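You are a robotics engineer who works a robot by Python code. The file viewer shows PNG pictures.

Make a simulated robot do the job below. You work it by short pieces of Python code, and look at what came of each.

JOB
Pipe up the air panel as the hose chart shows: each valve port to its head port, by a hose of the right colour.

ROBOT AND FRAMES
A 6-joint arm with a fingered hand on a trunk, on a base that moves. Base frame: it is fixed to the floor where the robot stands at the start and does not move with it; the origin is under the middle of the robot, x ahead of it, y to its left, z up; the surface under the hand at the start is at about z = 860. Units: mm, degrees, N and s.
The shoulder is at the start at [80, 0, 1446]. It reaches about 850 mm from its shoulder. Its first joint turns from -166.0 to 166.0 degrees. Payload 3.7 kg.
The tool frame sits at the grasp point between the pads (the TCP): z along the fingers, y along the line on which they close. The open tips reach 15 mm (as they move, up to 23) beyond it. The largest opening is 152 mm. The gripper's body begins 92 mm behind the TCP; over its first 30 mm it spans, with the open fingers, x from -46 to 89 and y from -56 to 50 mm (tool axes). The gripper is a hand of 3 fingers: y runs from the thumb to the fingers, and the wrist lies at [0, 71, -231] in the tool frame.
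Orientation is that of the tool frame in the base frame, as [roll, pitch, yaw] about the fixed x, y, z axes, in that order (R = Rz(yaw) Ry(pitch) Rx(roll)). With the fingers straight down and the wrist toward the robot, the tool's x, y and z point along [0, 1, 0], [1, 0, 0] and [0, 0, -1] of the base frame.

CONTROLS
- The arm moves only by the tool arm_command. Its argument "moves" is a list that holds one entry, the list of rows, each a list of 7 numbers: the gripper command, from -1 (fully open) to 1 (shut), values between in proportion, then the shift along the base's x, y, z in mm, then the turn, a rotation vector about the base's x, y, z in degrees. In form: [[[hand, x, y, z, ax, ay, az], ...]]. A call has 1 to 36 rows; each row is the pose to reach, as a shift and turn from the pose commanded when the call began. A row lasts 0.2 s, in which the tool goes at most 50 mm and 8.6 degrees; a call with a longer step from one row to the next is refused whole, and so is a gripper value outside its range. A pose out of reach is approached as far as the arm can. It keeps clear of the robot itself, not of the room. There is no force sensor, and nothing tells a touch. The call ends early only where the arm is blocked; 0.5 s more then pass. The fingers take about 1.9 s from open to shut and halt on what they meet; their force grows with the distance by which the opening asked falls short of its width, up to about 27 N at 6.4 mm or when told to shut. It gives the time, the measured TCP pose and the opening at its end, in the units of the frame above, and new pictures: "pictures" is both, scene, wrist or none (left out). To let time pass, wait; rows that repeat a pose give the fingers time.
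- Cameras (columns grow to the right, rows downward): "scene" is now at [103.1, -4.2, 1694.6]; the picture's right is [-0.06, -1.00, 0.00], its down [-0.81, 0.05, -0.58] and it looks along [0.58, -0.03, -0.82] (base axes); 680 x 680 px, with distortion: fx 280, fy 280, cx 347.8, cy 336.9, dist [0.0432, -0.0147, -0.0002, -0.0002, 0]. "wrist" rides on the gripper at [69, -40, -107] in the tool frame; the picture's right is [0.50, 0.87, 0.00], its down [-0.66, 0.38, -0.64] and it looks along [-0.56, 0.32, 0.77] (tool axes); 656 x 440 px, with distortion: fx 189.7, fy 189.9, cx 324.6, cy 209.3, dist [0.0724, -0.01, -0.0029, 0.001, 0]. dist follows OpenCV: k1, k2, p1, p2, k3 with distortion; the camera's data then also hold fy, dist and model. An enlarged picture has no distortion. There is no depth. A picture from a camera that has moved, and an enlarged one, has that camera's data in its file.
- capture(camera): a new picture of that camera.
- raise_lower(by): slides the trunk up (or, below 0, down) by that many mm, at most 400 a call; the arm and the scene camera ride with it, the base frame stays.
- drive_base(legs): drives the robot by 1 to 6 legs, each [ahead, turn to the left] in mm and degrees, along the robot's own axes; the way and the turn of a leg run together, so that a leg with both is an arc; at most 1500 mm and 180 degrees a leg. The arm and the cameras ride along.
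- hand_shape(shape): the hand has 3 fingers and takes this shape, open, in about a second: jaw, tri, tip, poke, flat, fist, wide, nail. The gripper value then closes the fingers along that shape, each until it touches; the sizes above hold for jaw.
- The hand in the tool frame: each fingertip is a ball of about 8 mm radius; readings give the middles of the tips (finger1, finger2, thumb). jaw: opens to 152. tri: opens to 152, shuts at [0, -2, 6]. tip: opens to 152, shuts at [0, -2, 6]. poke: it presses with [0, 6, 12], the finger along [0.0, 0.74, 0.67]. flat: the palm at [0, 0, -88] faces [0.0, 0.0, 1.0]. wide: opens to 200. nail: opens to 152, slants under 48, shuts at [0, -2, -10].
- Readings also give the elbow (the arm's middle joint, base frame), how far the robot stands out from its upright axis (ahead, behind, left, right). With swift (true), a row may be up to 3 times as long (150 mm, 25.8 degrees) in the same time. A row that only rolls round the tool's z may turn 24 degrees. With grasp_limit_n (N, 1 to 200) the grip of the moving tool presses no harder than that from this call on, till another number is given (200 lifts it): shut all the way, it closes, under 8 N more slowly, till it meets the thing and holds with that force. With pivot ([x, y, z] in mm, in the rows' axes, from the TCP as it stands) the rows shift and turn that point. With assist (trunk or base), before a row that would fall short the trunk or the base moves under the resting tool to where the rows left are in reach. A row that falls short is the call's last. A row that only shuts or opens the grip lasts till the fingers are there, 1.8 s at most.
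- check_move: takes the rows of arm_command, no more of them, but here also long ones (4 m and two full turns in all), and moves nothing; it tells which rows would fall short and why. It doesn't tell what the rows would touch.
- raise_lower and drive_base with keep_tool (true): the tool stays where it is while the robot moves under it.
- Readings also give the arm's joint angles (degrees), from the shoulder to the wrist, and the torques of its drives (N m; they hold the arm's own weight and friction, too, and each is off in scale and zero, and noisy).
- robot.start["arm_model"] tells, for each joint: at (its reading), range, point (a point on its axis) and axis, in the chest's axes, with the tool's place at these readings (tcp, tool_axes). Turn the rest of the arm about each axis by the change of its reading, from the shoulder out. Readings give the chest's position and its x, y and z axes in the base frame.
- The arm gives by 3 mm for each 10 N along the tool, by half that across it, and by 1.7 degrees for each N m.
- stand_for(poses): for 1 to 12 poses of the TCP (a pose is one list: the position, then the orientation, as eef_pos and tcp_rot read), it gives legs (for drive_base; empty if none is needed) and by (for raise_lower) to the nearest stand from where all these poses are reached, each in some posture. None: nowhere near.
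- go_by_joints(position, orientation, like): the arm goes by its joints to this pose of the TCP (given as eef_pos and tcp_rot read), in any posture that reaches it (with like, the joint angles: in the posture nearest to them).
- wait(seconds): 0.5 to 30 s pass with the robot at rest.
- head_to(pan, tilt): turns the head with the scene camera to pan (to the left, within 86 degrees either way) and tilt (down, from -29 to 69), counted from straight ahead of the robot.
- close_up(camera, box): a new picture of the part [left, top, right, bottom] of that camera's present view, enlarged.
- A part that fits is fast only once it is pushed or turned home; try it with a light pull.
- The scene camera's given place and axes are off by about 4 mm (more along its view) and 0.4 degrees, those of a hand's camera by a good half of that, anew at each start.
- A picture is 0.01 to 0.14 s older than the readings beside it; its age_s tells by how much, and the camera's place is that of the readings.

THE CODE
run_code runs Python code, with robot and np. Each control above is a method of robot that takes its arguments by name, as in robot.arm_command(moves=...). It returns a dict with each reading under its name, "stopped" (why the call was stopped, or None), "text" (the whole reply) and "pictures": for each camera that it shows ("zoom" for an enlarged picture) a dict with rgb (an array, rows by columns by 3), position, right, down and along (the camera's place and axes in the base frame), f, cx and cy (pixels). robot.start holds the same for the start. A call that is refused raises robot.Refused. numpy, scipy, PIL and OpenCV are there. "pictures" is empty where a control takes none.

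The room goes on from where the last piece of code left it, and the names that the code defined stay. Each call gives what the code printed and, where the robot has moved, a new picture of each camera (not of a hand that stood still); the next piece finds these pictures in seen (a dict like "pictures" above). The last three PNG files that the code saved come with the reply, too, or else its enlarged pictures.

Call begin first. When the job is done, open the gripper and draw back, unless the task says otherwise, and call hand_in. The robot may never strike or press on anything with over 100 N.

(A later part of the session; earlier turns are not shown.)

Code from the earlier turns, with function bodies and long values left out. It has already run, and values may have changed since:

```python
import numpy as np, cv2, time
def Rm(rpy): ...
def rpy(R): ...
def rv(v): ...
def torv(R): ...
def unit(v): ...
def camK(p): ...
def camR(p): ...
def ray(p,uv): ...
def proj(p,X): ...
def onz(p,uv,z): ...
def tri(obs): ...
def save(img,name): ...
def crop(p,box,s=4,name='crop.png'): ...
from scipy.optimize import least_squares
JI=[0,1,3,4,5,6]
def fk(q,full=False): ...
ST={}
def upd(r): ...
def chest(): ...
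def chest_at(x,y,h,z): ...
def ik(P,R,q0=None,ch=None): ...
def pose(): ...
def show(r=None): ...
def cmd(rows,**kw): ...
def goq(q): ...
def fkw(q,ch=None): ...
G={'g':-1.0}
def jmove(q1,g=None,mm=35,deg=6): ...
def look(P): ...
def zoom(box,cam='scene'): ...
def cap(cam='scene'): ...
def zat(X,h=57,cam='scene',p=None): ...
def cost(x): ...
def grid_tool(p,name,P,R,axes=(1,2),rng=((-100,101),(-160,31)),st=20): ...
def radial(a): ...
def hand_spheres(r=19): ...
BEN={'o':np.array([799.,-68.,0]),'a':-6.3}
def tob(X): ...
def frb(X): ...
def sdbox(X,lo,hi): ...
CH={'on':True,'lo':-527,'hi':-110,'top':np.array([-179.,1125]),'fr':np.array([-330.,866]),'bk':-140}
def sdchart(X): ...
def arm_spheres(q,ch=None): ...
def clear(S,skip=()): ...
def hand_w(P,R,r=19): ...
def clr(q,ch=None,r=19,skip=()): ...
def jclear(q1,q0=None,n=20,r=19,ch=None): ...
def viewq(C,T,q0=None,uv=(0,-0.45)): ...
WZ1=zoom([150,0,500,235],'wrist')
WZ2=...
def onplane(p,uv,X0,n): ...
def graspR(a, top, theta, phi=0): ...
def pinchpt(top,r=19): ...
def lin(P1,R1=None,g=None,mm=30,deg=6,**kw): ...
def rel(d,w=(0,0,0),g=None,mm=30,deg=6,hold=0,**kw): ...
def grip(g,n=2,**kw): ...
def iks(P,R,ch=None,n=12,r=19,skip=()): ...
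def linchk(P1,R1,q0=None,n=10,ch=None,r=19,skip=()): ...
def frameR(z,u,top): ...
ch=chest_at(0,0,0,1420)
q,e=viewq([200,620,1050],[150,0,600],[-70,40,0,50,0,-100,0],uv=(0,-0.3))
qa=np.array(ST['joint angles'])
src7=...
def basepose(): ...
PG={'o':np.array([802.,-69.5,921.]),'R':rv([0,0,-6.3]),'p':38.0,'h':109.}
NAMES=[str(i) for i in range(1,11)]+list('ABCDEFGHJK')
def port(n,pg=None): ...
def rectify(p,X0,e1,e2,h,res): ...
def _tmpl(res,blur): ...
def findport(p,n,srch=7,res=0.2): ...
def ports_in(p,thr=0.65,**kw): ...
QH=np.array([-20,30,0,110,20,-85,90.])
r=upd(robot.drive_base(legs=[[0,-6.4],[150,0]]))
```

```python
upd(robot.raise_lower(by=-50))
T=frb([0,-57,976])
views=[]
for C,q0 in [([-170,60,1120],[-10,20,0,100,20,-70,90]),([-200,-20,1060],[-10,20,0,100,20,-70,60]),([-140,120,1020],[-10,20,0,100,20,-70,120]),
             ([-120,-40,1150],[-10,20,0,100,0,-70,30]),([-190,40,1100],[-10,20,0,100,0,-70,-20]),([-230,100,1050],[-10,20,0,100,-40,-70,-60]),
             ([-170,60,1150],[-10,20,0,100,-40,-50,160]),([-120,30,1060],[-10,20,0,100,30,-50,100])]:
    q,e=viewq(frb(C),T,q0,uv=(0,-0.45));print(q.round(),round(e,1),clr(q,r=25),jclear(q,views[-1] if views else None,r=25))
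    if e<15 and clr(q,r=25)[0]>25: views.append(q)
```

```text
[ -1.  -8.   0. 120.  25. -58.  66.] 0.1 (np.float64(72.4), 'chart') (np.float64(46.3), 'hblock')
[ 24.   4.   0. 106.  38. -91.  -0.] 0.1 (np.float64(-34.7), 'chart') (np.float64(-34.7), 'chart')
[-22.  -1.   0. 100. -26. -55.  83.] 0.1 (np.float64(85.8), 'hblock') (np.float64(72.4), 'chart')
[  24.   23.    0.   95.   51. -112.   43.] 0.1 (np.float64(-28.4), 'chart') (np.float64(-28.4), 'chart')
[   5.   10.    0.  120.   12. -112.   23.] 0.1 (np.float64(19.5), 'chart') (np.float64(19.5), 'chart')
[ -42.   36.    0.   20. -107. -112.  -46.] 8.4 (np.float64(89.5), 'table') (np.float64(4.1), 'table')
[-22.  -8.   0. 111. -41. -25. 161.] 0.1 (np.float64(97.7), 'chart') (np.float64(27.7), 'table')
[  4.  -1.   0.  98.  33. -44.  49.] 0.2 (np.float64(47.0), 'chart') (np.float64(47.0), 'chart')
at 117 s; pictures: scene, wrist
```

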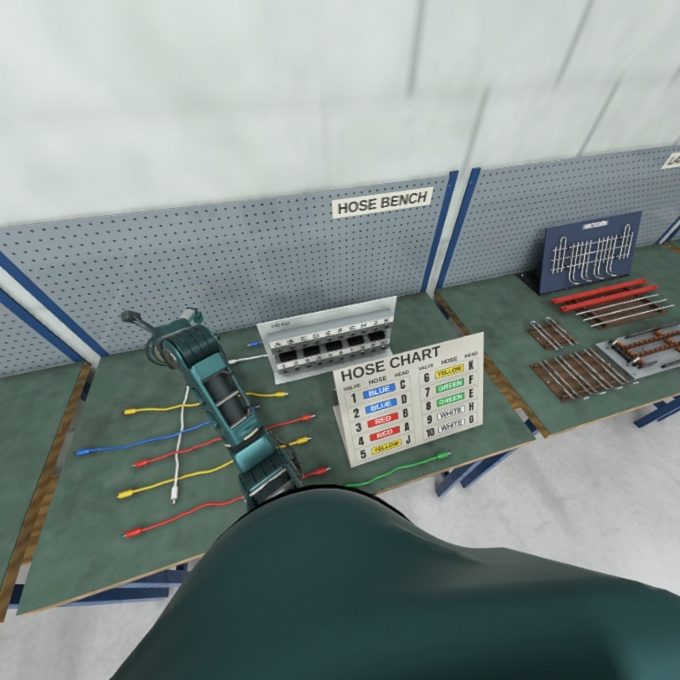

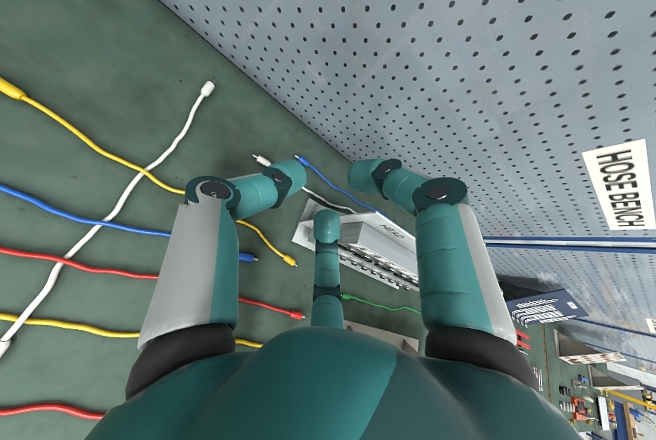

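```python
CAL=[]
def record(p,tag=''):
    f=ports_in(p,0.8,srch=9);P,R=pose()
    CAL.append(dict(p={k:v for k,v in p.items() if k!='rgb'},P=P,R=R,f=f,tag=tag,base=ST['robot x, y, heading'],q=ST['joint angles'],ch=chest()))
    print(tag,{k:v[2].astype(float).round(1).tolist() for k,v in f.items()})
vs=[views[0],views[4],views[1],views[3]]
ims=[]
for q in vs:
    print(jclear(q,r=25))
    if jclear(q,r=25)[0]<25: continue
    jmove(q)
    p=zat(T,130,'wrist');record(p,'w');ims.append(p['rgb'])
save(np.vstack([np.hstack(ims[:2]),np.hstack(ims[-2:])]),'a.png')
```

```text
(np.float64(46.3), 'hblock')
w {'1': [-1.8, -2.9], '2': [-1.3, -2.3], '3': [-0.5, -1.7], '4': [0.5, -1.1], '5': [1.7, -0.5], 'B': [-0.9, -4.2], 'C': [-0.1, -3.9], 'D': [1.1, -3.7], 'E': [2.5, -3.4], 'F': [4.1, -3.1], 'G': [6.1, -2.8], 'H': [8.1, -2.5]}
(np.float64(46.9), 'chart')
w {'1': [-1.6, -0.4], '2': [-0.3, 0.1], '4': [3.2, 1.2], '5': [5.4, 1.8], '6': [8.0, 2.3], 'C': [1.7, -4.2], 'D': [3.8, -4.1], 'E': [6.3, -4.0]}
(np.float64(45.8), 'chart')
w {'1': [-2.2, -1.7], '2': [-1.5, -1.5], '3': [-0.5, -1.4], '4': [0.7, -1.1], '7': [5.5, -0.6], 'A': [-2.2, -3.9], 'B': [-1.3, -4.0], 'C': [-0.3, -4.1], 'D': [1.0, -4.2]}
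(np.float64(86.2), 'hblock')
w {'2': [2.6, 1.0], '3': [3.8, 1.6], '4': [5.3, 2.2], '5': [7.0, 2.9], 'A': [1.5, -2.3], 'B': [2.5, -2.1], 'C': [3.7, -1.8], 'D': [5.3, -1.5], 'E': [7.1, -1.2]}
at 126 s; pictures: scene, wrist, a.png
```

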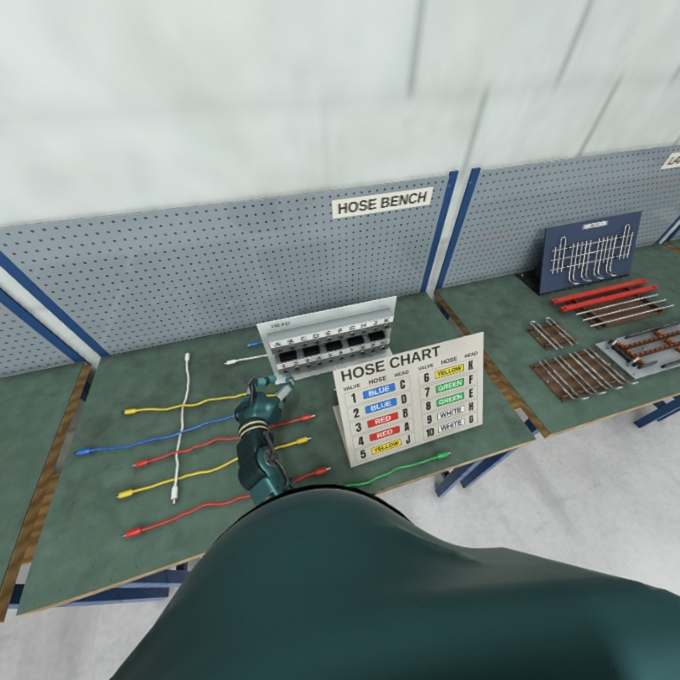

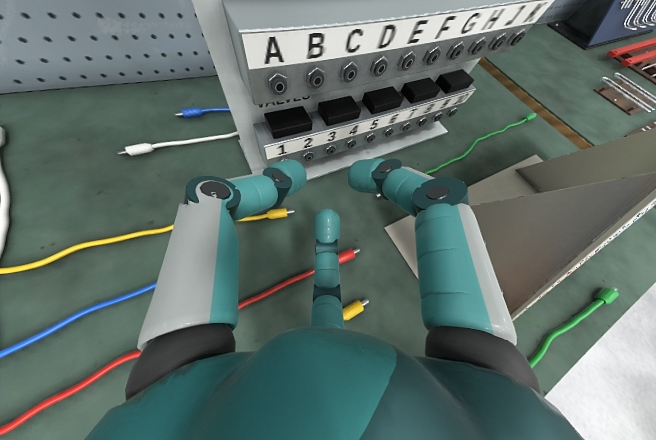

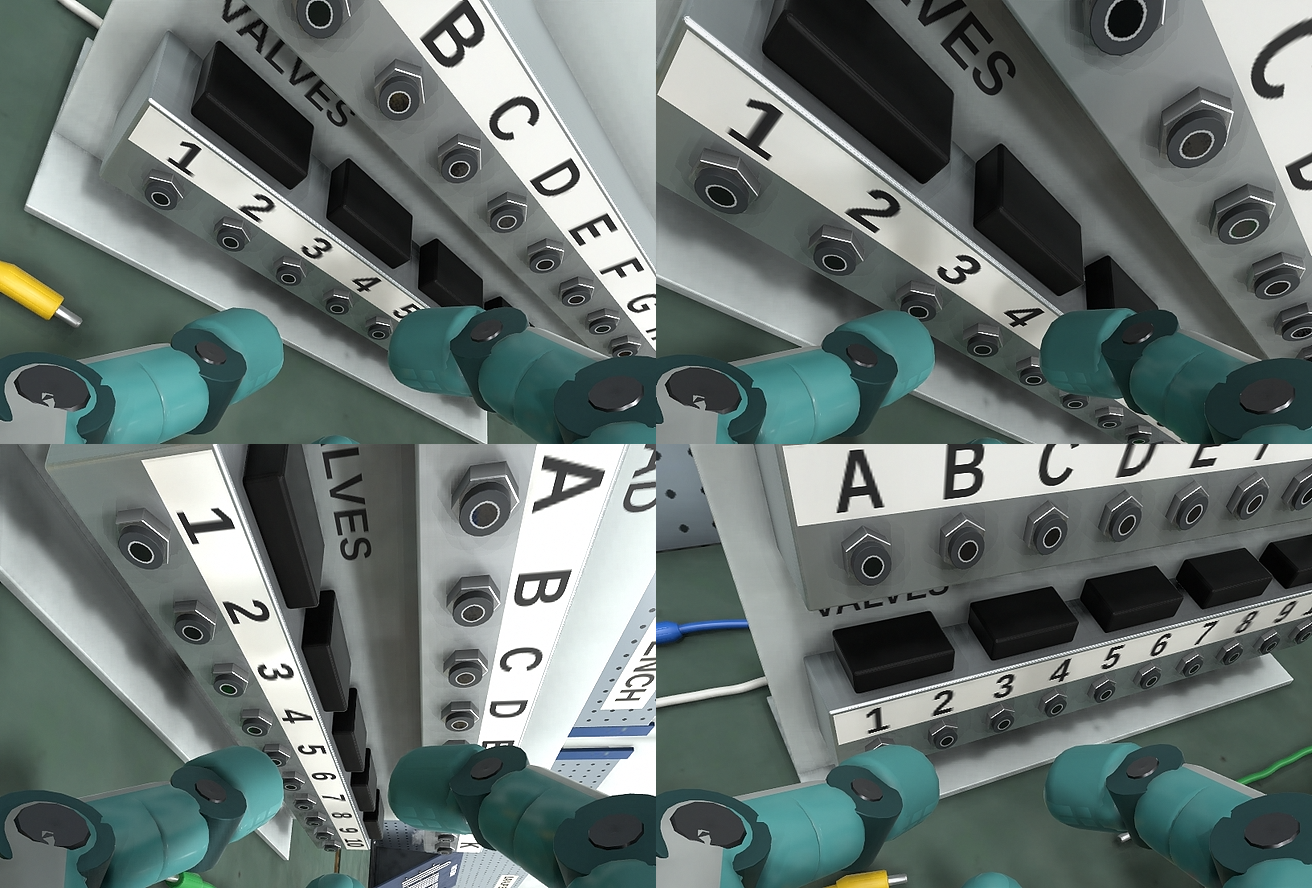

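```python
for nm in ('WZ1','WZ3'):
    p=eval(nm);CAL.append(dict(p={k:v for k,v in p.items() if k!='rgb'},f=ports_in(p,0.8,srch=10),tag='w'))
for nm in ('Z1','Z4'):
    p=eval(nm);CAL.append(dict(p={k:v for k,v in p.items() if k!='rgb'},f=ports_in(p,0.8,srch=10),tag='s'))
src8=r'''
def shiftcam(p,d):
    R=camR(p);q=dict(p);q['position']=np.array(p['position'])+R@d[:3];R2=R@rv(d[3:6])
    q['right'],q['down'],q['along']=R2.T;return q
def bundle(C,verbose=True):
    def un(x):
        return dict(o=x[:3],R=rv([0,0,x[3]]),p=x[4],h=x[5]),x[6],x[7:13],x[13:19],x[19:].reshape(-1,6)
    def f(x):
        pg,dx,mw,ms,dv=un(x);r=[mw[:3]/2,mw[3:]/.25,ms[:3]/4,ms[3:]/.4,(dv[:,:3]/0.7).ravel(),(dv[:,3:]/0.15).ravel()]
        for c,d in zip(C,dv):
            if not c['f']: continue
            p=shiftcam(c['p'],(mw if c['tag']=='w' else ms)+d)
            X=np.array([port(n,pg)+(pg['R'][:,0]*dx if not n.isdigit() else 0) for n in c['f']])
            r.append((proj(p,X)-np.array([v[0] for v in c['f'].values()])).ravel()/0.3)
        return np.concatenate(r)
    x0=np.r_[PG['o'],torv(PG['R'])[2],PG['p'],PG['h'],0,np.zeros(12+6*len(C))]
    s=least_squares(f,x0,loss='soft_l1');sd=np.sqrt(np.diag(np.linalg.inv(s.jac.T@s.jac)))
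    if verbose: print('grid',s.x[:7],sd[:7],'\nwrist',s.x[7:13],sd[7:13],'\nscene',s.x[13:19],sd[13:19],'\nrms px',0.3*s.fun[12+6*len(C):].std(),'\nview noise',s.x[19:].reshape(-1,6).std(0))
    return un(s.x)
'''
open('lib8.py','w').write(src8); exec(src8)
pg,dx,MW,MS,dv=bundle(CAL);print(dv)
```

```text
grid [798.68 -67.37 922.66  -6.97  37.9  109.77  -0.03] [1.26 0.96 1.12 0.14 0.16 0.47 0.27] 
wrist [-0.89  0.74  1.76 -0.14 -0.11 -0.14] [0.84 1.04 1.15 0.14 0.08 0.14] 
scene [-1.55 -0.46 -7.58 -0.05  0.07  0.09] [2.08 2.22 3.77 0.17 0.16 0.14] 
rms px 0.03386353399019081 
view noise [0.3  0.57 0.3  0.05 0.03 0.05]
[[-0.16  0.79  0.13 -0.02  0.03 -0.1 ]
 [-0.14 -0.54  0.43 -0.01  0.02 -0.05]
 [ 0.37  0.91 -0.17 -0.02 -0.02  0.06]
 [-0.49  0.3  -0.45 -0.06 -0.03  0.02]
 [-0.15 -0.36  0.48 -0.04 -0.07 -0.01]
 [ 0.51 -0.79 -0.2   0.13  0.04  0.02]
 [-0.05  0.06 -0.03 -0.01  0.01  0.01]
 [ 0.   -0.08 -0.08  0.01  0.    0.01]]
at 126 s; pictures: none, as the robot has not moved
```

```python
src8=src8.replace("r=[mw[:3]/2,","r=[[(x[4]-38)/.005,(x[5]-110)/.01,x[6]/.01],mw[:3]/2,").replace("12+6*len(C):]","15+6*len(C):]")
open('lib8.py','w').write(src8); exec(src8)
pg,dx,MW,MS,dv=bundle(CAL);PG.update(pg)
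BEN['o']=np.r_[PG['o'][:2],0];BEN['a']=torv(PG['R'])[2];RB=PG['R']
src9=r'''
def fixcam(p,cam):
    q=shiftcam(p,MW if cam=='wrist' else MS);q['cam']=cam;q['P'],q['R']=pose();return q
def zoom(box,cam='scene'):
    return fixcam(robot.close_up(camera=cam,box=list(map(int,box)))['pictures']['zoom'],cam)
def cap(cam='scene'): return fixcam(robot.capture(camera=cam)['pictures'][cam],cam)
PROF=[(0,2.6),(-0.5,3),(-12,3),(-12,7),(-13,8),(-36,8),(-42,5)]
def basis(a):
    a=unit(a);e1=unit(np.cross(a,[0,0,1.]) if abs(a[2])<.9 else np.cross(a,[1.,0,0]));return e1,np.cross(a,e1)
def hulls(p,tip,a,n=40):
    e1,e2=basis(a);t=np.linspace(0,2*np.pi,n,endpoint=False);c=np.outer(np.cos(t),e1)+np.outer(np.sin(t),e2)
    out=[]
    for part in (PROF[:3],PROF[3:]):
        uv=proj(p,np.vstack([tip+s*unit(a)+r*c for s,r in part]));out.append(uv[cv2.convexHull(uv.astype(np.float32),returnPoints=False)[:,0]])
    return out
def draw_plug(im,p,tip,a,col=(255,0,255)):
    for h in hulls(p,tip,a): cv2.polylines(im,[np.round(h*16).astype(np.int32)],True,col,1,cv2.LINE_AA,4)
    return im
def img(p): return np.ascontiguousarray(p['rgb'].astype(np.uint8)).copy()
'''
open('lib9.py','w').write(src9); exec(src9)
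a1=shiftcam(WZ1,MW+dv[4]);a2=shiftcam(WZ2,MW+dv[5])
tip,e=tri([(a1,(91,246)),(a2,(414,231))]);rear,e2=tri([(a1,(33,247)),(a2,(196,93))]);print(tip,e,rear,e2,np.linalg.norm(tip-rear))
rear=onz(a2,(196,93),tip[2])
im=draw_plug(img(a2),a2,tip,unit(tip-rear));save(cv2.resize(im[30:290,130:470],None,fx=3,fy=3,interpolation=cv2.INTER_CUBIC),'a.png')
```

```text
grid [798.82 -67.36 922.35  -6.96  38.   110.     0.  ] [1.11 0.92 0.92 0.14 0.   0.01 0.01] 
wrist [-0.98  0.9   1.52 -0.14 -0.1  -0.14] [0.83 1.   1.01 0.12 0.07 0.11] 
scene [-1.52  0.25 -9.82 -0.01  0.07  0.09] [2.06 1.62 1.45 0.14 0.16 0.14] 
rms px 0.038514750883966234 
view noise [0.25 0.55 0.31 0.05 0.03 0.04]
[750.3  -52.87 870.76] [0.29 0.29] [766.25 -15.18 866.14] [0.53 0.53] 41.185496003315116
at 126 s; pictures: a.png
```

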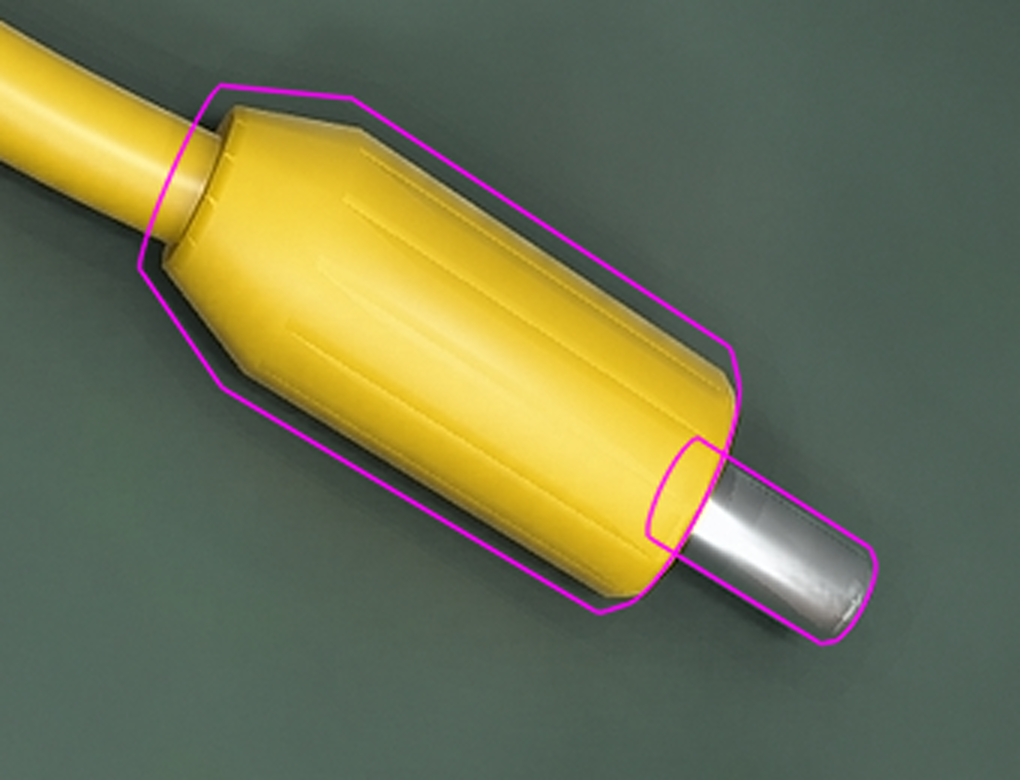

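```python
src10=r'''
from scipy.ndimage import gaussian_filter1d
DIM=dict(rs=3.0,ls=12.,R=7.2,l1=34.5,l2=40.5,r2=4.4)
def setprof(D):
    global PROF
    PROF=[(0,D['rs']-.4),(-0.5,D['rs']),(-D['ls'],D['rs']),(-D['ls'],D['R']-.9),(-D['ls']-1.2,D['R']),(-D['l1'],D['R']),(-D['l2'],D['r2'])]
setprof(DIM)
def score(rgb,col):
    r,g,b=[rgb[...,i].astype(np.float32) for i in range(3)];s=(r+g+b)/3+25
    if col=='red': return (r-np.maximum(g,b))/s
    if col=='yellow': return (np.minimum(r,g)-b)/s
    if col=='blue': return (b-np.maximum(r,g))/s*1.3
    if col=='green': return (g-np.maximum(r,b))/s*1.3
    if col=='white': return np.minimum(np.minimum(r,g),b)/150
def samples(p,tip,a,n=32,step=1.0):
    # contour samples: (ring index pair, angle pair, weight) -> rebuilt for any pose
    e1,e2=basis(a);t=np.linspace(0,2*np.pi,n,endpoint=False);c=np.outer(np.cos(t),e1)+np.outer(np.sin(t),e2)
    parts=[[0,1,2],[3,4,5,6]];H=[];D=[]
    for ids in parts:
        X=np.vstack([tip+PROF[i][0]*a+PROF[i][1]*c for i in ids]);uv=proj(p,X)
        k=cv2.convexHull(uv.astype(np.float32),returnPoints=False)[:,0];H.append(uv[k].astype(np.float32));D.append((ids,X,uv,k))
    hose=proj(p,np.vstack([tip+s*a+4*c for s in (PROF[6][0]+1,PROF[6][0]-10)]));hose=cv2.convexHull(hose.astype(np.float32))
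    out=[]
    for j,(ids,X,uv,k) in enumerate(D):
        cen=uv[k].mean(0)
        for i0,i1 in zip(k,np.roll(k,-1)):
            L=np.linalg.norm(X[i1]-X[i0]);m=max(1,int(round(L/step)));d=uv[i1]-uv[i0]
            if np.linalg.norm(d)<1e-3: continue
            nn=unit([d[1],-d[0]]);nn*=np.sign(nn@(uv[i0]-cen))
            for w in (np.arange(m)+.5)/m:
                u=uv[i0]+d*w;ut=(float(u[0]),float(u[1]))
                if cv2.pointPolygonTest(H[1-j],ut,True)>-2: continue
                if j==1 and cv2.pointPolygonTest(hose,ut,False)>0: continue
                out.append((j,ids[i0//n],ids[i1//n],w,*c[i0%n],*c[i1%n],*nn,*u))
    return np.array(out)
def spts(S,tip,a,Rr):
    PR=np.array(PROF);A=PR[S[:,1].astype(int)];B=PR[S[:,2].astype(int)];w=S[:,3:4]
    return tip+(1-w)*(A[:,:1]*a+A[:,1:]*(S[:,4:7]@Rr.T))+w*(B[:,:1]*a+B[:,1:]*(S[:,7:10]@Rr.T))
def teal(c):
    r,g,b=c[...,0],c[...,1],c[...,2];return (g>r*1.35+6)&(b>r*1.3+6)&(np.abs(g-b)<0.22*g+6)
def edges(p,S,col,win,px):
    k=int(np.ceil(win/px*2))+8;t=np.arange(-k,k+1)*0.5
    uv=(S[:,None,12:14]+t[None,:,None]*S[:,None,10:12]).astype(np.float32)
    c=cv2.remap(p['rgb'].astype(np.float32),uv[...,0],uv[...,1],cv2.INTER_LINEAR)
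    H,W=p['rgb'].shape[:2];inb=((uv[...,0]>0)&(uv[...,0]<W-1)&(uv[...,1]>0)&(uv[...,1]<H-1)).all(1)
    sg=2.0
    gm=np.linalg.norm(gaussian_filter1d(c,sg,1,order=1),axis=2)/100
    sc=score(c,col);gs=-gaussian_filter1d(sc,sg,1,order=1)
    if col=='white': gs=np.maximum(gs,0.6*gm)
    sl=S[:,0]==1
    g=np.where(sl[:,None],gs,gm)*np.exp(-.5*(t*px/win)**2)[None]
    g[:,:6]=0;g[:,-6:]=0
    i=g.argmax(1);ii=np.arange(len(S));gv=g[ii,i]
    den=g[ii,np.maximum(i-1,0)]-2*gv+g[ii,np.minimum(i+1,2*k)]
    off=t[i]+0.5*np.clip(0.5*(g[ii,np.maximum(i-1,0)]-g[ii,np.minimum(i+1,2*k)])/np.minimum(den,-1e-9),-1,1)
    ci=c[ii,np.maximum(i-6,0)];si=sc[ii,np.maximum(i-6,0)];co=c[ii,np.minimum(i+6,2*k)]
    ok=inb&(gv>np.where(sl,0.025,0.03))&(i>6)&(i<2*k-6)&~teal(ci)
    ok&=np.where(sl,si>(0.3 if col!='white' else 0.5),(ci.max(1)-ci.min(1))<0.3*ci.max(1)+10)
    return off,ok
def fit_plug(views,tip,a,col,prior=None,wins=(3,2,1.2,0.8,0.6,0.6),dims=False,sig=0.12):
    tip=np.array(tip,float);a=unit(a);keys=list(DIM)
    for win in wins:
        E=[]
        for p in views:
            px=((tip-24*a-p['position'])@p['along'])/p['f']
            S=samples(p,tip,a)
            if len(S)==0: continue
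            off,ok=edges(p,S,col,max(win,1.5*px),px)
            if ok.sum(): E.append((p,S[ok],S[ok,12:14]+off[ok,None]*S[ok,10:12],px,len(S)))
        e1,e2=basis(a);c0=tip-24*a
        def un(x):
            Rr=rv(e1*x[3]+e2*x[4]);an=Rr@a
            if dims: setprof({k:DIM[k]+d for k,d in zip(keys,x[5:])})
            return c0+x[:3]+24*an,an,Rr
        def f(x):
            t,an,Rr=un(x);r=[x[:3]/10,x[3:5]/20,x[5:]/1]
            for p,S,u,px,_ in E:
                e=((np.atleast_2d(proj(p,spts(S,t,an,Rr)))-u)*S[:,10:12]).sum(1)*px;s=max(sig,0.4*px,win/5)
                r.append(0.5*np.sign(e)*np.sqrt(np.log1p((e/s)**2))*2)
            if prior: r.append(np.atleast_1d(prior(t,an)))
            return np.concatenate(r)
        s=least_squares(f,np.zeros(5+(len(keys) if dims else 0)),diff_step=None,max_nfev=25)
        tip,a,_=un(s.x)
        if dims:
            for k,d in zip(keys,s.x[5:]): DIM[k]+=d
            setprof(DIM)
    info=[]
    for p,S,u,px,n in E:
        e=((np.atleast_2d(proj(p,spts(S,tip,a,_)))-u)*S[:,10:12]).sum(1)*px;g=np.abs(e)<max(0.3,px)
        info.append((int((g&(S[:,0]==0)).sum()),int((g&(S[:,0]==1)).sum()),n));p['edge']=u[g]
    return tip,a,info
ZP=[869.5]
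def find_on_table(p,X0,col,rad=25,yaw0=None,dyaw=180,z=None):
    z=ZP[0] if z is None else z;res=0.5;h=rad+34
    im,ok=rectify(p,np.r_[X0[:2],z],np.array([1.,0,0]),np.array([0,1.,0]),h,res)
    m=np.clip((score(im,col)-(0.2 if col!='white' else 0.8))/0.2,0,1)*ok
    g=np.arange(-34,34.01,res);A,B=np.meshgrid(g,g);best=(-1e9,)
    for yaw in (np.arange(-180,180,5) if yaw0 is None else yaw0+np.arange(-dyaw,dyaw+1,4)):
        c,s=np.cos(np.radians(yaw)),np.sin(np.radians(yaw));u=A*c+B*s-24;v=np.abs(-A*s+B*c)
        rr=np.interp(-u,[12,34.5,40.5,41,56],[7.2,7.2,4.4,3,3])
        T=np.where((u<-12)&(u>-54)&(v<rr),1.,np.where((u<-2)&(u>-54)&(v<rr+5),-0.8,0)).astype(np.float32)
        if col=='white': T[(u>-12)&(v<3.5)]=0
        r=cv2.matchTemplate(m.astype(np.float32),T,cv2.TM_CCORR)/(T>0).sum();_,sv,_,(j,i)=cv2.minMaxLoc(r)
        if sv>best[0]: best=(sv,yaw,j*res-rad,i*res-rad)
    a=rv([0,0,best[1]])[:,0];return np.r_[X0[0]+best[2],X0[1]+best[3],z]+24*a,a,round(float(best[0]),2)
def tableprior(t,a): return np.array([(t[2]-24*a[2]-ZP[0])/0.3,np.degrees(np.arcsin(a[2]))/1.0])
def overlay(views,tip,a,name='a.png',sz=420,mm=40,extra=None):
    ims=[]
    for p in views:
        im=img(p);c=proj(p,tip-16*a);px=((tip-24*a-p['position'])@p['along'])/p['f'];h=mm/px;k=sz/(2*h)
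        q=dict(p);q['f']=p['f']*k;q['fy']=p.get('fy',p['f'])*k;q['cx']=(p['cx']-c[0])*k+sz/2;q['cy']=(p['cy']-c[1])*k+sz/2
        im=cv2.warpAffine(im,np.array([[k,0,sz/2-c[0]*k],[0,k,sz/2-c[1]*k]]),(sz,sz),flags=cv2.INTER_CUBIC)
        draw_plug(im,q,tip,a)
        if extra: extra(im,q)
        ims.append(im)
    save(np.hstack(ims),name)
'''
open('lib10.py','w').write(src10); exec(src10)
X0=np.array([647,-85,869.5]);V=[]
for C,q0 in [([620,-10,1030],[-10,10,0,90,-20,-60,150]),([590,-50,1040],[-10,10,0,90,0,-60,100]),([700,0,1030],[-10,10,0,90,-30,-60,160])]:
    q,e=viewq(np.array(C),X0,q0,uv=(0,-0.45));print(q.round(),round(e,1),jclear(q,r=25))
    if jclear(q,r=25)[0]>20 and e<20:
        jmove(q);V.append(zat(X0,55,'wrist'))
        print(find_on_table(V[-1],X0,'red'))
t0,a0,_=find_on_table(V[0],X0,'red')
tip,a,info=fit_plug(V,t0,a0,'red');print(tip,a,info)
tip,a,info=fit_plug(V,tip,a,'red',dims=True,wins=(1,.6,.6));print(tip,a,info,DIM)
overlay(V,tip,a)
```

```text
[-21. -11.   0. 108. -19. -45. 152.] 0.0 (np.float64(14.3), 'table')
[ -3. -19.   0. 112.  26. -34. 112.] 0.1 (np.float64(17.0), 'table')
[-25.  12.   0.  91. -25. -77. 163.] 0.0 (np.float64(38.4), 'table')
(array([ 643.33, -110.14,  869.5 ]), array([-0.17, -0.98, -0.  ]), 0.89)
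[ 643.58 -110.67  864.97] [-0.09 -0.98  0.15] [(27, 58, 110)]
[ 646.22 -104.99  872.57] [-0.15 -0.99 -0.06] [(28, 75, 107)] {'rs': np.float64(2.8885848228981605), 'ls': np.float64(11.499846919400264), 'R': np.float64(6.587258058615039), 'l1': np.float64(35.324511375292275), 'l2': np.float64(40.70144618259958), 'r2': np.float64(4.371702802467223)}
at 129 s; pictures: scene, wrist, a.png
```

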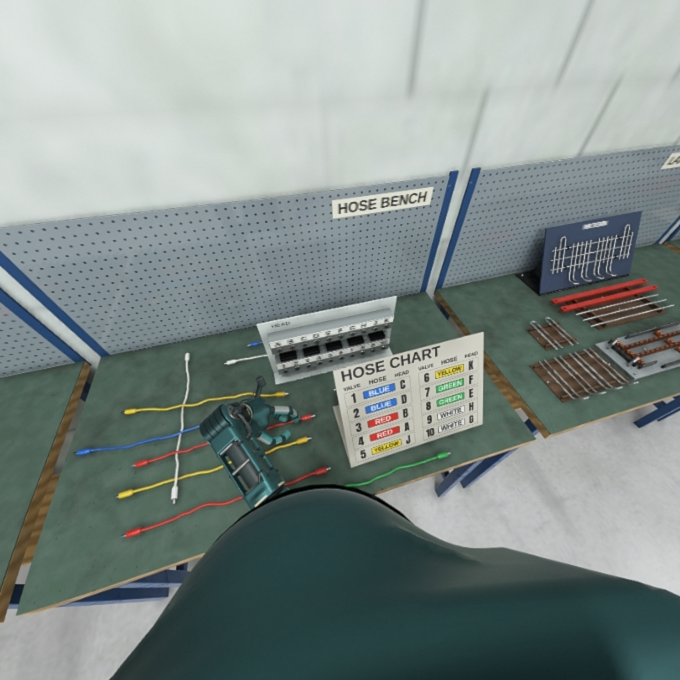

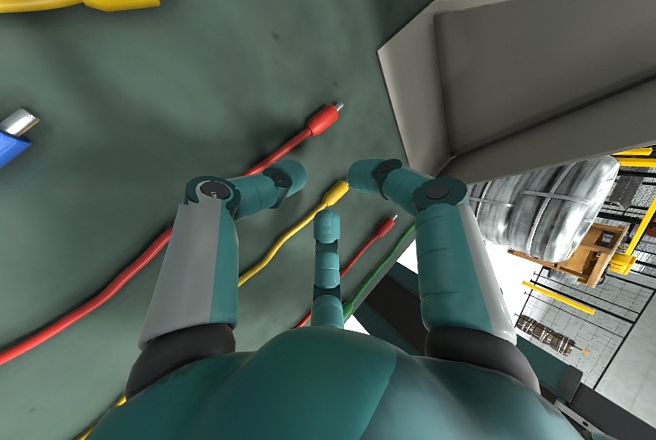

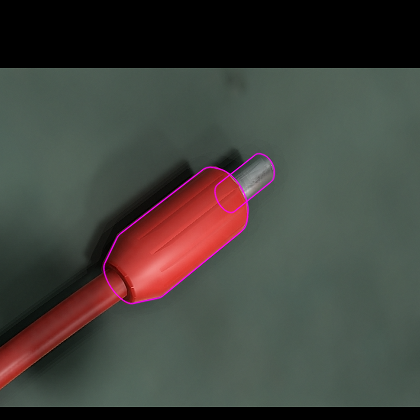

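```python
for C,q0 in [([620,-10,1060],[-10,10,0,90,-20,-60,150]),([560,-50,1060],[-10,10,0,90,0,-60,100]),([660,-80,1075],[-10,10,0,90,0,-60,120])]:
    q,e=viewq(np.array(C),X0,q0,uv=(0,-0.35));print(q.round(),round(e,1),jclear(q,r=25))
    if jclear(q,r=25)[0]>20 and e<20:
        jmove(q);V.append(zat(X0,55,'wrist'))
        print(find_on_table(V[-1],X0,'red'))
tip,a,info=fit_plug(V,t0,a0,'red',dims=True);print(tip,a,info,DIM)
for v in V: print(fit_plug([v],tip,a,'red'))
overlay(V,tip,a)
```

```text
[-22. -12.   0. 113. -19. -46. 153.] 0.0 (np.float64(25.5), 'table')
(array([ 643.83, -108.64,  869.5 ]), array([-0.17, -0.98, -0.  ]), 0.89)
[ -8. -24.   0. 112.  24. -15. 116.] 0.1 (np.float64(28.2), 'table')
(array([ 643.83, -108.64,  869.5 ]), array([-0.17, -0.98, -0.  ]), 0.89)
[ -1.  -2.   0. 116.  14. -67. 139.] 0.0 (np.float64(31.3), 'table')
(array([ 644.33, -108.64,  869.5 ]), array([-0.17, -0.98, -0.  ]), 0.93)
[ 645.12 -108.63  868.73] [-0.13 -0.99 -0.02] [(25, 69, 113), (16, 60, 113), (36, 76, 116), (33, 25, 119)] {'rs': np.float64(1.6508931900571797), 'ls': np.float64(12.158463640605161), 'R': np.float64(6.753113026745162), 'l1': np.float64(36.69767893023078), 'l2': np.float64(41.60474305754575), 'r2': np.float64(4.713252737510877)}
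(array([ 644.19, -108.42,  868.93]), array([-0.16, -0.99, -0.  ]), [(31, 76, 112)])
(array([ 645.18, -107.42,  868.81]), array([-0.14, -0.99, -0.02]), [(29, 78, 114)])
(array([ 645.39, -109.01,  868.02]), array([-0.13, -0.99, -0.01]), [(37, 77, 115)])
(array([ 645.44, -108.37,  870.18]), array([-0.15, -0.99, -0.07]), [(38, 72, 116)])
at 133 s; pictures: scene, wrist, a.png
```

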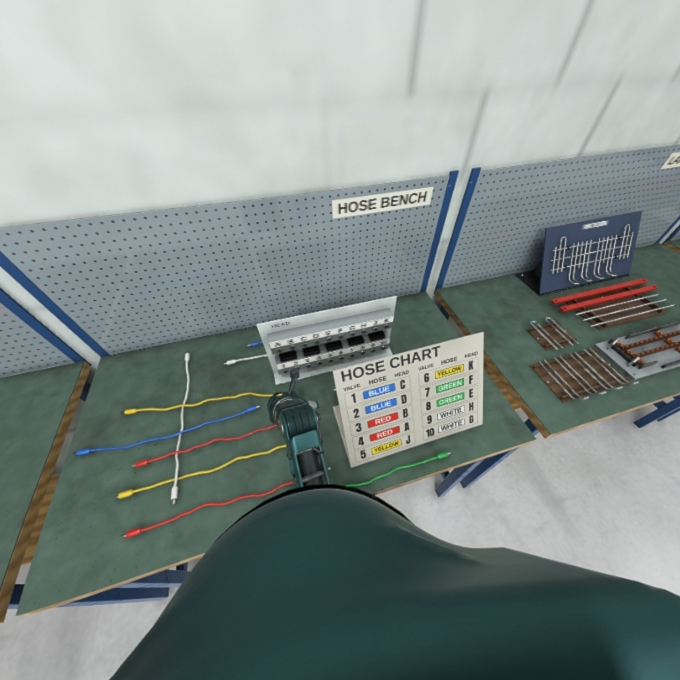

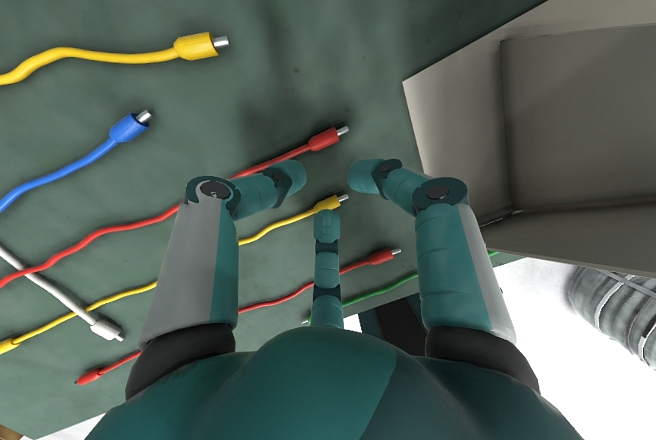

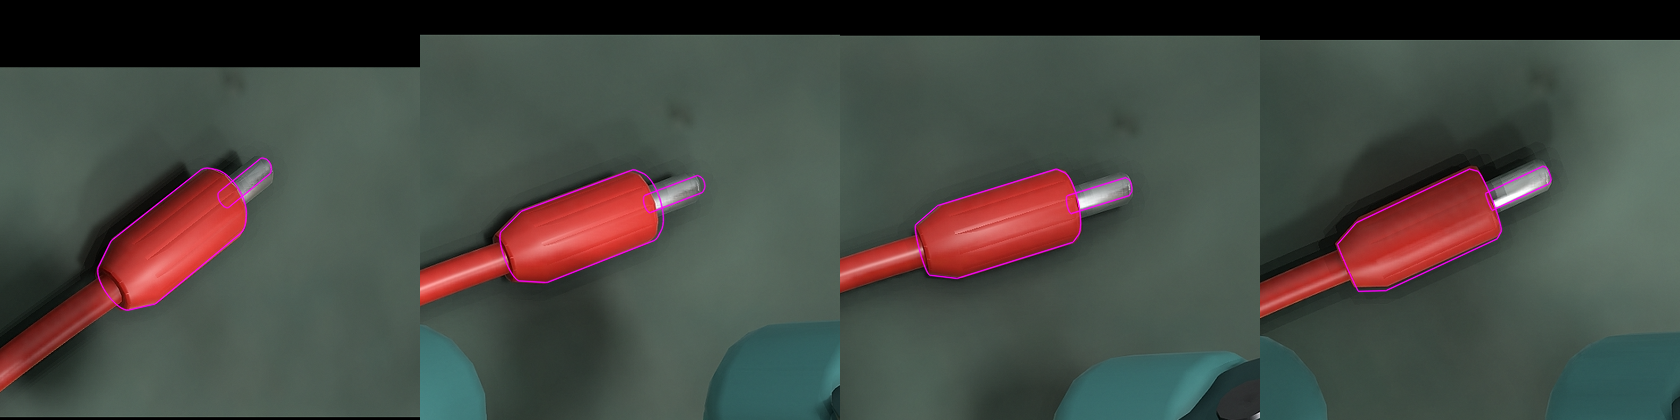

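```python
ZP[0]=869.3;Ds=[]
for v in V+[a2]:
    DIM.update(rs=3.0,ls=12.,R=7.0,l1=35.5,l2=41.5,r2=4.6);setprof(DIM)
    col='red' if v is not a2 else 'yellow'
    t0,a0,_=find_on_table(v,X0 if v is not a2 else np.array([759,-33,869]),col)
    t,a,info=fit_plug([v],t0,a0,col,prior=tableprior,wins=(1.5,1,.6));
    t,a,info=fit_plug([v],t,a,col,prior=lambda t,a:5*tableprior(t,a),wins=(.6,.5,.5),dims=True);print(t,a,info,np.array(list(DIM.values())))
```

```text
[ 645.08 -107.33  869.3 ] [-0.13 -0.99 -0.  ] [(28, 75, 107)] [ 2.95 11.22  6.8  35.13 41.73  4.05]
[ 645.3  -106.63  869.31] [-0.14 -0.99  0.  ] [(24, 77, 111)] [ 2.95 11.43  6.81 35.6  40.67  4.7 ]
[ 644.9  -107.98  869.31] [-0.14 -0.99  0.  ] [(33, 76, 112)] [ 2.9  11.48  6.75 35.42 41.1   4.41]
[ 645.57 -108.29  869.29] [-0.14 -0.99 -0.  ] [(37, 77, 115)] [ 2.94 11.62  6.93 35.65 41.62  4.49]
[750.57 -53.4  869.29] [-0.34 -0.94 -0.  ] [(27, 77, 112)] [ 2.97 11.45  7.07 35.46 41.27  4.6 ]
at 133 s; pictures: none, as the robot has not moved
```

```python
DIM.update(rs=3.0,ls=11.7,R=7.0,l1=36.,l2=42.,r2=4.6);setprof(DIM);ZP[0]=868.5
def g_of(r): return 1-(r-8)*2/76
def graspP(tip,a,R,top='f1',s=31,dz=2.0,r=18): return tip-s*a+[0,0,dz]-R@pinchpt(top,r)
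t0,a0,_=find_on_table(V[-1],X0,'red');tip,a,info=fit_plug([V[-1]],t0,a0,'red',prior=tableprior);print(tip,a,info)
Rg=graspR(a,'f1',45);Pg=graspP(tip,a,Rg)
print(iks(Pg,Rg,skip=('table',)));print(linchk(Pg+[0,0,30],Rg,r=24))
```

```text
[ 645.45 -108.53  867.66] [-0.14 -0.99 -0.01] [(35, 76, 114)]
[(array([-20.07,  16.07,   0.  ,  73.15, -32.79, -65.53, 165.33]), (np.float64(54.7), 'chart'))]
(array([-20.07,  15.58,   0.  ,  80.41, -31.37, -71.27, 161.46]), np.float64(0.0), (np.float64(27.7), 'table'), 6)
at 133 s; pictures: none, as the robot has not moved
```

```python
lin(Pg+[0,0,30],Rg,g=g_of(24));show()
v=zat(tip-24*a,55,'wrist');t0,a0,sc=find_on_table(v,tip-24*a,'red',rad=10);tip,a,info=fit_plug([v],t0,a0,'red',prior=tableprior);print(tip,a,info,sc)
Rg=graspR(a,'f1',45);Pg=graspP(tip,a,Rg)
lin(Pg+[0,0,10],Rg,mm=10);show()
def tipsw():
    P,R=pose();return np.array(ST['fingertips'])@R.T+P
print(tipsw(),ST['fingertips'])
v=zat(tip-24*a,55,'wrist');overlay([v],tip,a,sz=600)
look(Pg);zat(Pg,57);
```

```text
t 135.2 pos [647.8, -79.1, 909.7] rot [153.4, -37.8, -58.6] w 31.4 q [-20.2, 15.3, 0.0, 80.3, -31.7, -71.2, 161.7] stop None
[ 646.39 -106.08  867.51] [-0.16 -0.99 -0.03] [(33, 36, 109)] 0.27
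t 136.1 pos [649.6, -79.6, 889.8] rot [155.0, -36.2, -61.0] w 31.4 q [-19.3, 16.1, 0.0, 76.1, -30.9, -67.8, 164.7] stop None
[[ 646.64 -101.44  901.73]
 [ 629.63  -71.42  877.08]
 [ 671.27  -78.93  876.76]] [[21.3, 11.6, 6.3], [-21.1, 12.1, 6.0], [0.3, -24.4, 6.7]]
at 137 s; pictures: scene, wrist, a.png
```

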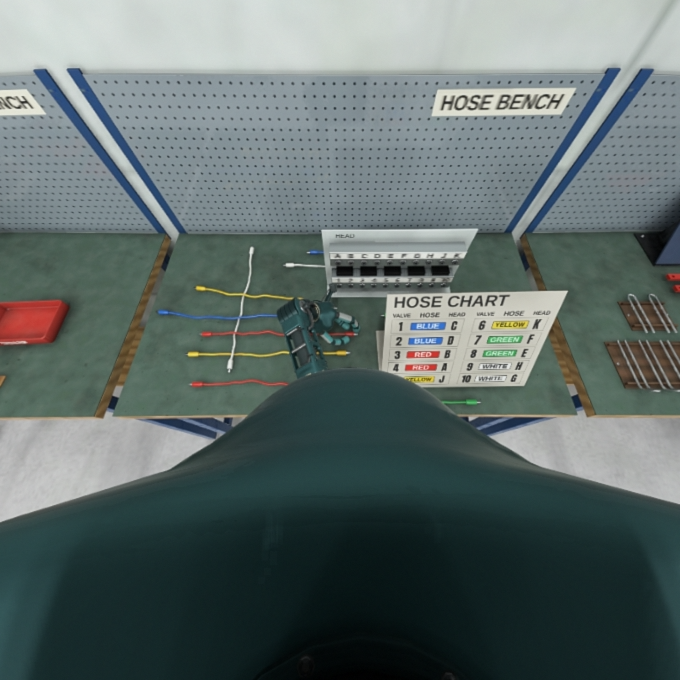

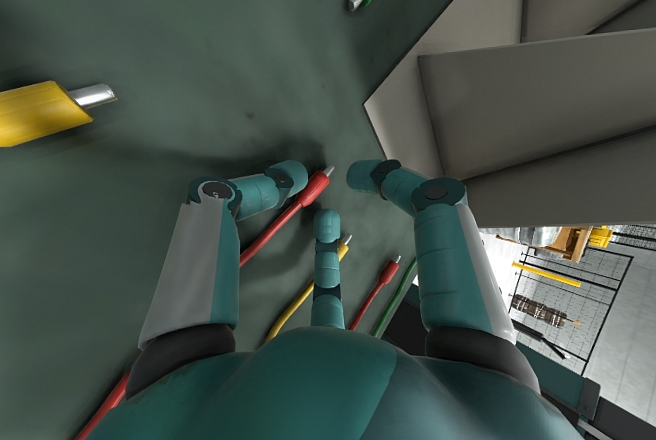

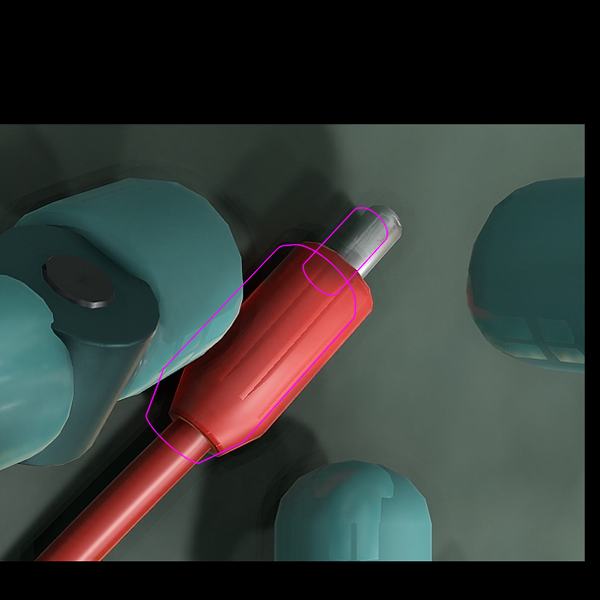

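```python
tip,a,info=fit_plug([v],tip,a,'red',prior=tableprior);print(tip,a,info)
Rg=graspR(a,'f1',45);Pg=graspP(tip,a,Rg)
lin(Pg+[0,0,5],Rg,mm=5);show()
for i in range(4):
    r=rel([0,0,-1.5],hold=1);print(r['eef_pos'],tipsw()[:,2],r['fingertips'],r['joint torques'])
v=zat(tip-24*a,55,'wrist');overlay([v],tip,a,sz=600)
```

```text
[ 644.33 -108.42  866.98] [-0.15 -0.99 -0.03] [(25, 61, 110)]
t 137.9 pos [649.0, -77.5, 887.4] rot [154.8, -36.6, -59.8] w 31.4 q [-19.5, 15.7, 0.0, 75.5, -31.2, -66.7, 164.3] stop None
[649.2, -78.3, 885.4] [897.49 872.6  872.37] [[21.3, 11.6, 6.3], [-21.1, 12.1, 6.0], [0.3, -24.4, 6.7]] [-0.74, 9.06, -0.57, 4.87, -0.39, 0.3, -0.01]
[649.1, -79.3, 884.8] [896.89 872.   871.77] [[21.3, 11.6, 6.3], [-21.1, 12.1, 6.0], [0.3, -24.4, 6.7]] [-0.77, 10.08, -0.96, 4.94, -0.43, 0.28, -0.01]
[649.7, -79.3, 883.5] [895.64 870.69 870.46] [[21.3, 11.6, 6.3], [-21.1, 12.1, 6.0], [0.3, -24.4, 6.7]] [-0.9, 8.67, -0.85, 4.25, -0.17, 0.2, 0.18]
[651.5, -78.9, 882.2] [894.34 869.39 869.44] [[21.3, 11.6, 6.3], [-21.1, 12.1, 6.0], [-0.1, -23.1, 6.6]] [-1.18, 7.77, -0.82, 3.41, 0.16, 0.09, 0.28]
at 140 s; pictures: scene, wrist, a.png
```

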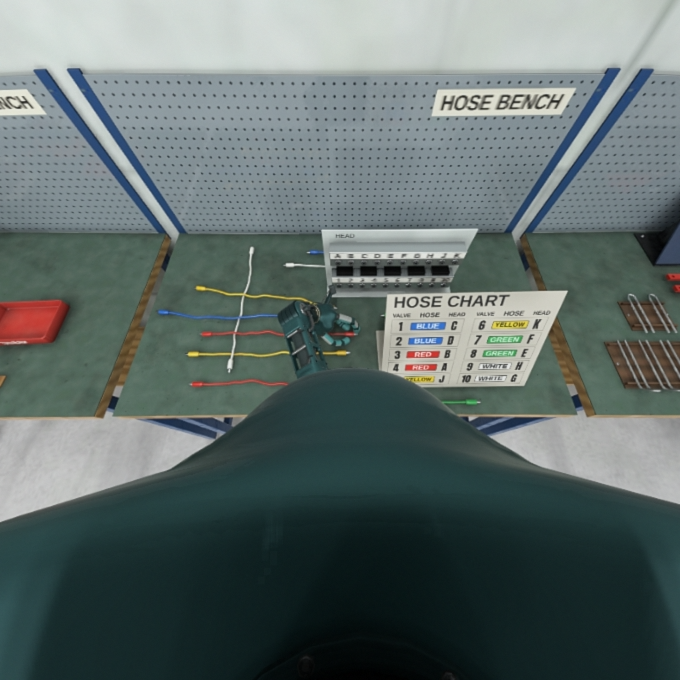

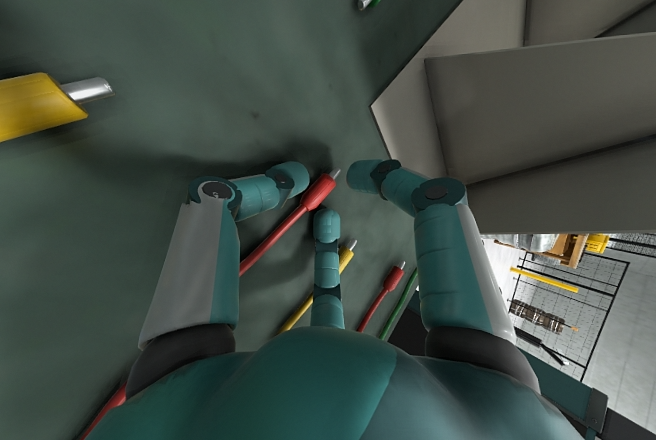

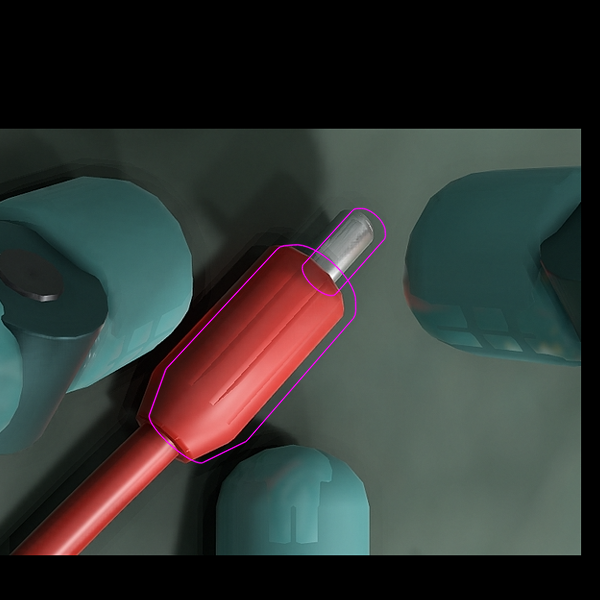

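```python
gs=np.linspace(g_of(24),g_of(14),5)[1:]
r=cmd([[g,0,0,-min(1.5,0.75*(i+1)),0,0,0] for i,g in enumerate(gs)]+[[gs[-1],0,0,-1.5,0,0,0]]*3);G['g']=gs[-1]
print(r['eef_pos'],tipsw()[:,2],r['fingertips'],r['grip_width'])
v0=zat(tip-24*a,55,'wrist')
r=rel([0,0,16],mm=8);r=rel([0,0,44],mm=15,hold=2);print(r['eef_pos'],r['fingertips'],r['grip_width'])
v1=zat(tip-24*a+[0,0,60],55,'wrist');s1=zat(tip-24*a+[0,0,60],57)
save(np.hstack([v0['rgb'],v1['rgb']]),'a.png');save(s1['rgb'],'b.png')
```

```text
[650.0, -78.7, 881.6] [884.52 876.28 877.27] [[1.0, 0.4, -3.0], [-10.0, 6.1, 2.0], [0.0, -11.0, 0.8]] 23.0
[648.9, -79.6, 942.3] [[0.6, 0.5, -2.5], [-10.0, 6.1, 2.0], [0.4, -12.7, 1.7]] 22.7
at 144 s; pictures: scene, wrist, a.png, b.png
```

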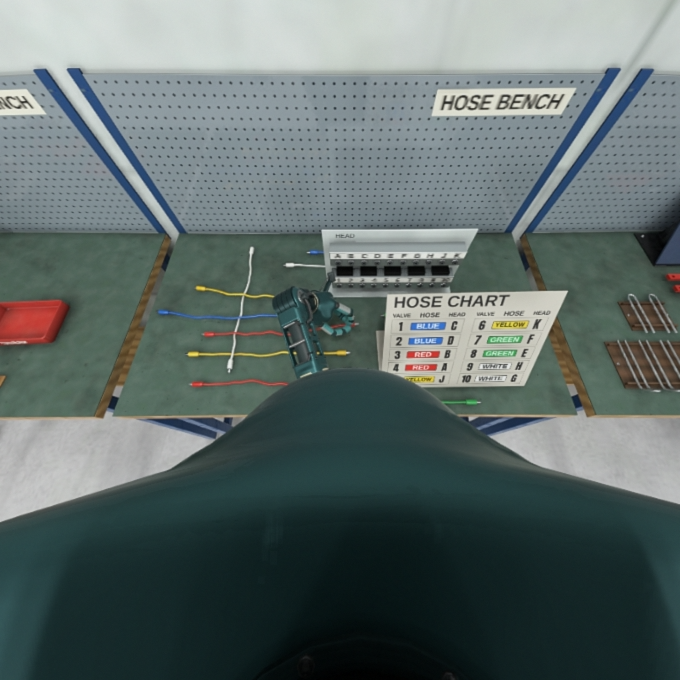

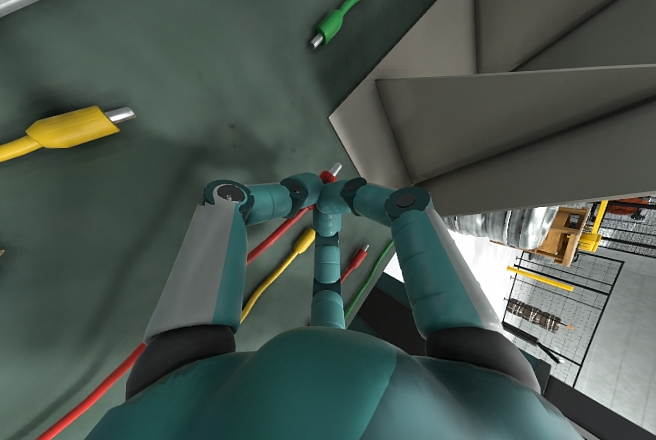

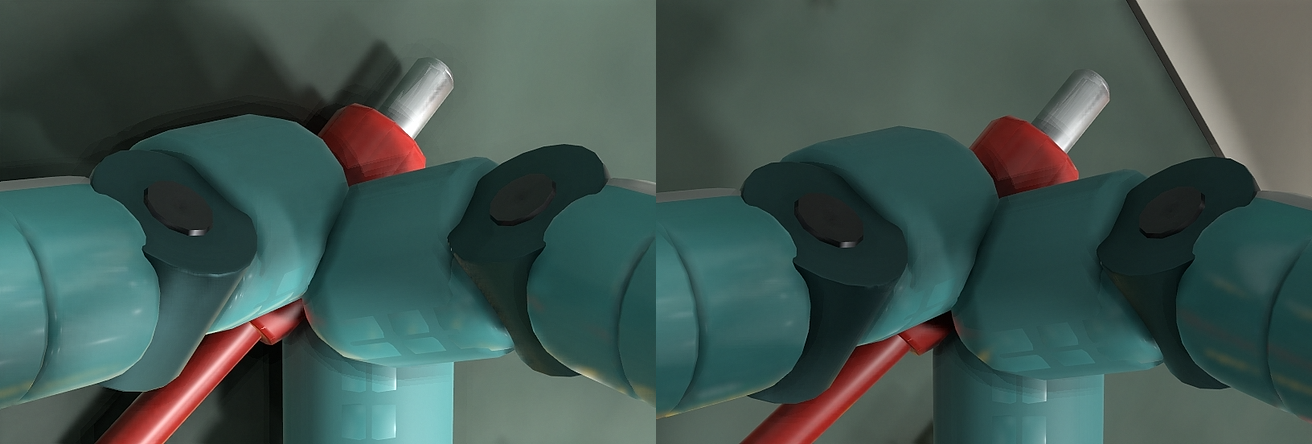

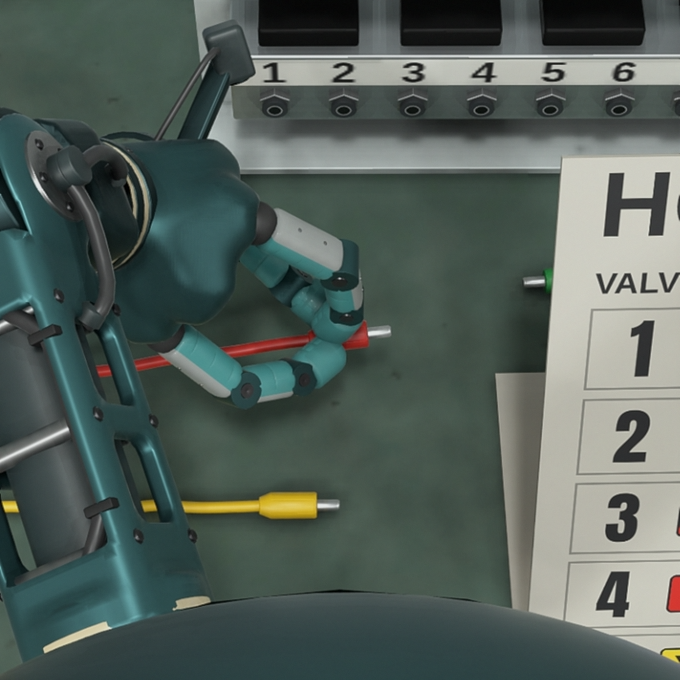

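```python
def inhand(t,a,p=None):
    P,R=(p['P'],p['R']) if p else pose();return R.T@(t-P),R.T@a
def dist_axis(X,t,a):
    d=X-t;s=d@a;perp=d-np.outer(s,a);return s,np.linalg.norm(perp,axis=1),perp
t1,a1_,info=fit_plug([v1],tip+[0,0,60],a,'red');print(t1,a1_,info)
t2,a2_,info=fit_plug([s1],tip+[0,0,60],a,'red');print(t2,a2_,info)
t3,a3_,info=fit_plug([v1,s1],t1,a1_,'red');print(t3,a3_,info)
print(dist_axis(tipsw(),t3,a3_));print(inhand(t3,a3_))
overlay([v1,s1],t3,a3_,sz=600)
```

```text
[ 647.31 -108.68  929.05] [-0.03 -1.    0.08] [(33, 22, 112)]
[ 641.65 -109.2   934.15] [-0.09 -1.   -0.02] [(16, 14, 113)]
[ 645.96 -109.65  926.91] [-0.07 -1.   -0.01] [(31, 16, 111), (16, 12, 113)]
(array([-31.42, -33.75, -32.52]), array([17.6 , 13.4 , 15.87]), array([[ 0.92, -0.15, 17.58],
       [-9.03,  0.54,  9.89],
       [12.38, -0.86,  9.89]]))
(array([10.58,  4.47, 31.88]), array([0.67, 0.29, 0.69]))
at 144 s; pictures: a.png
```

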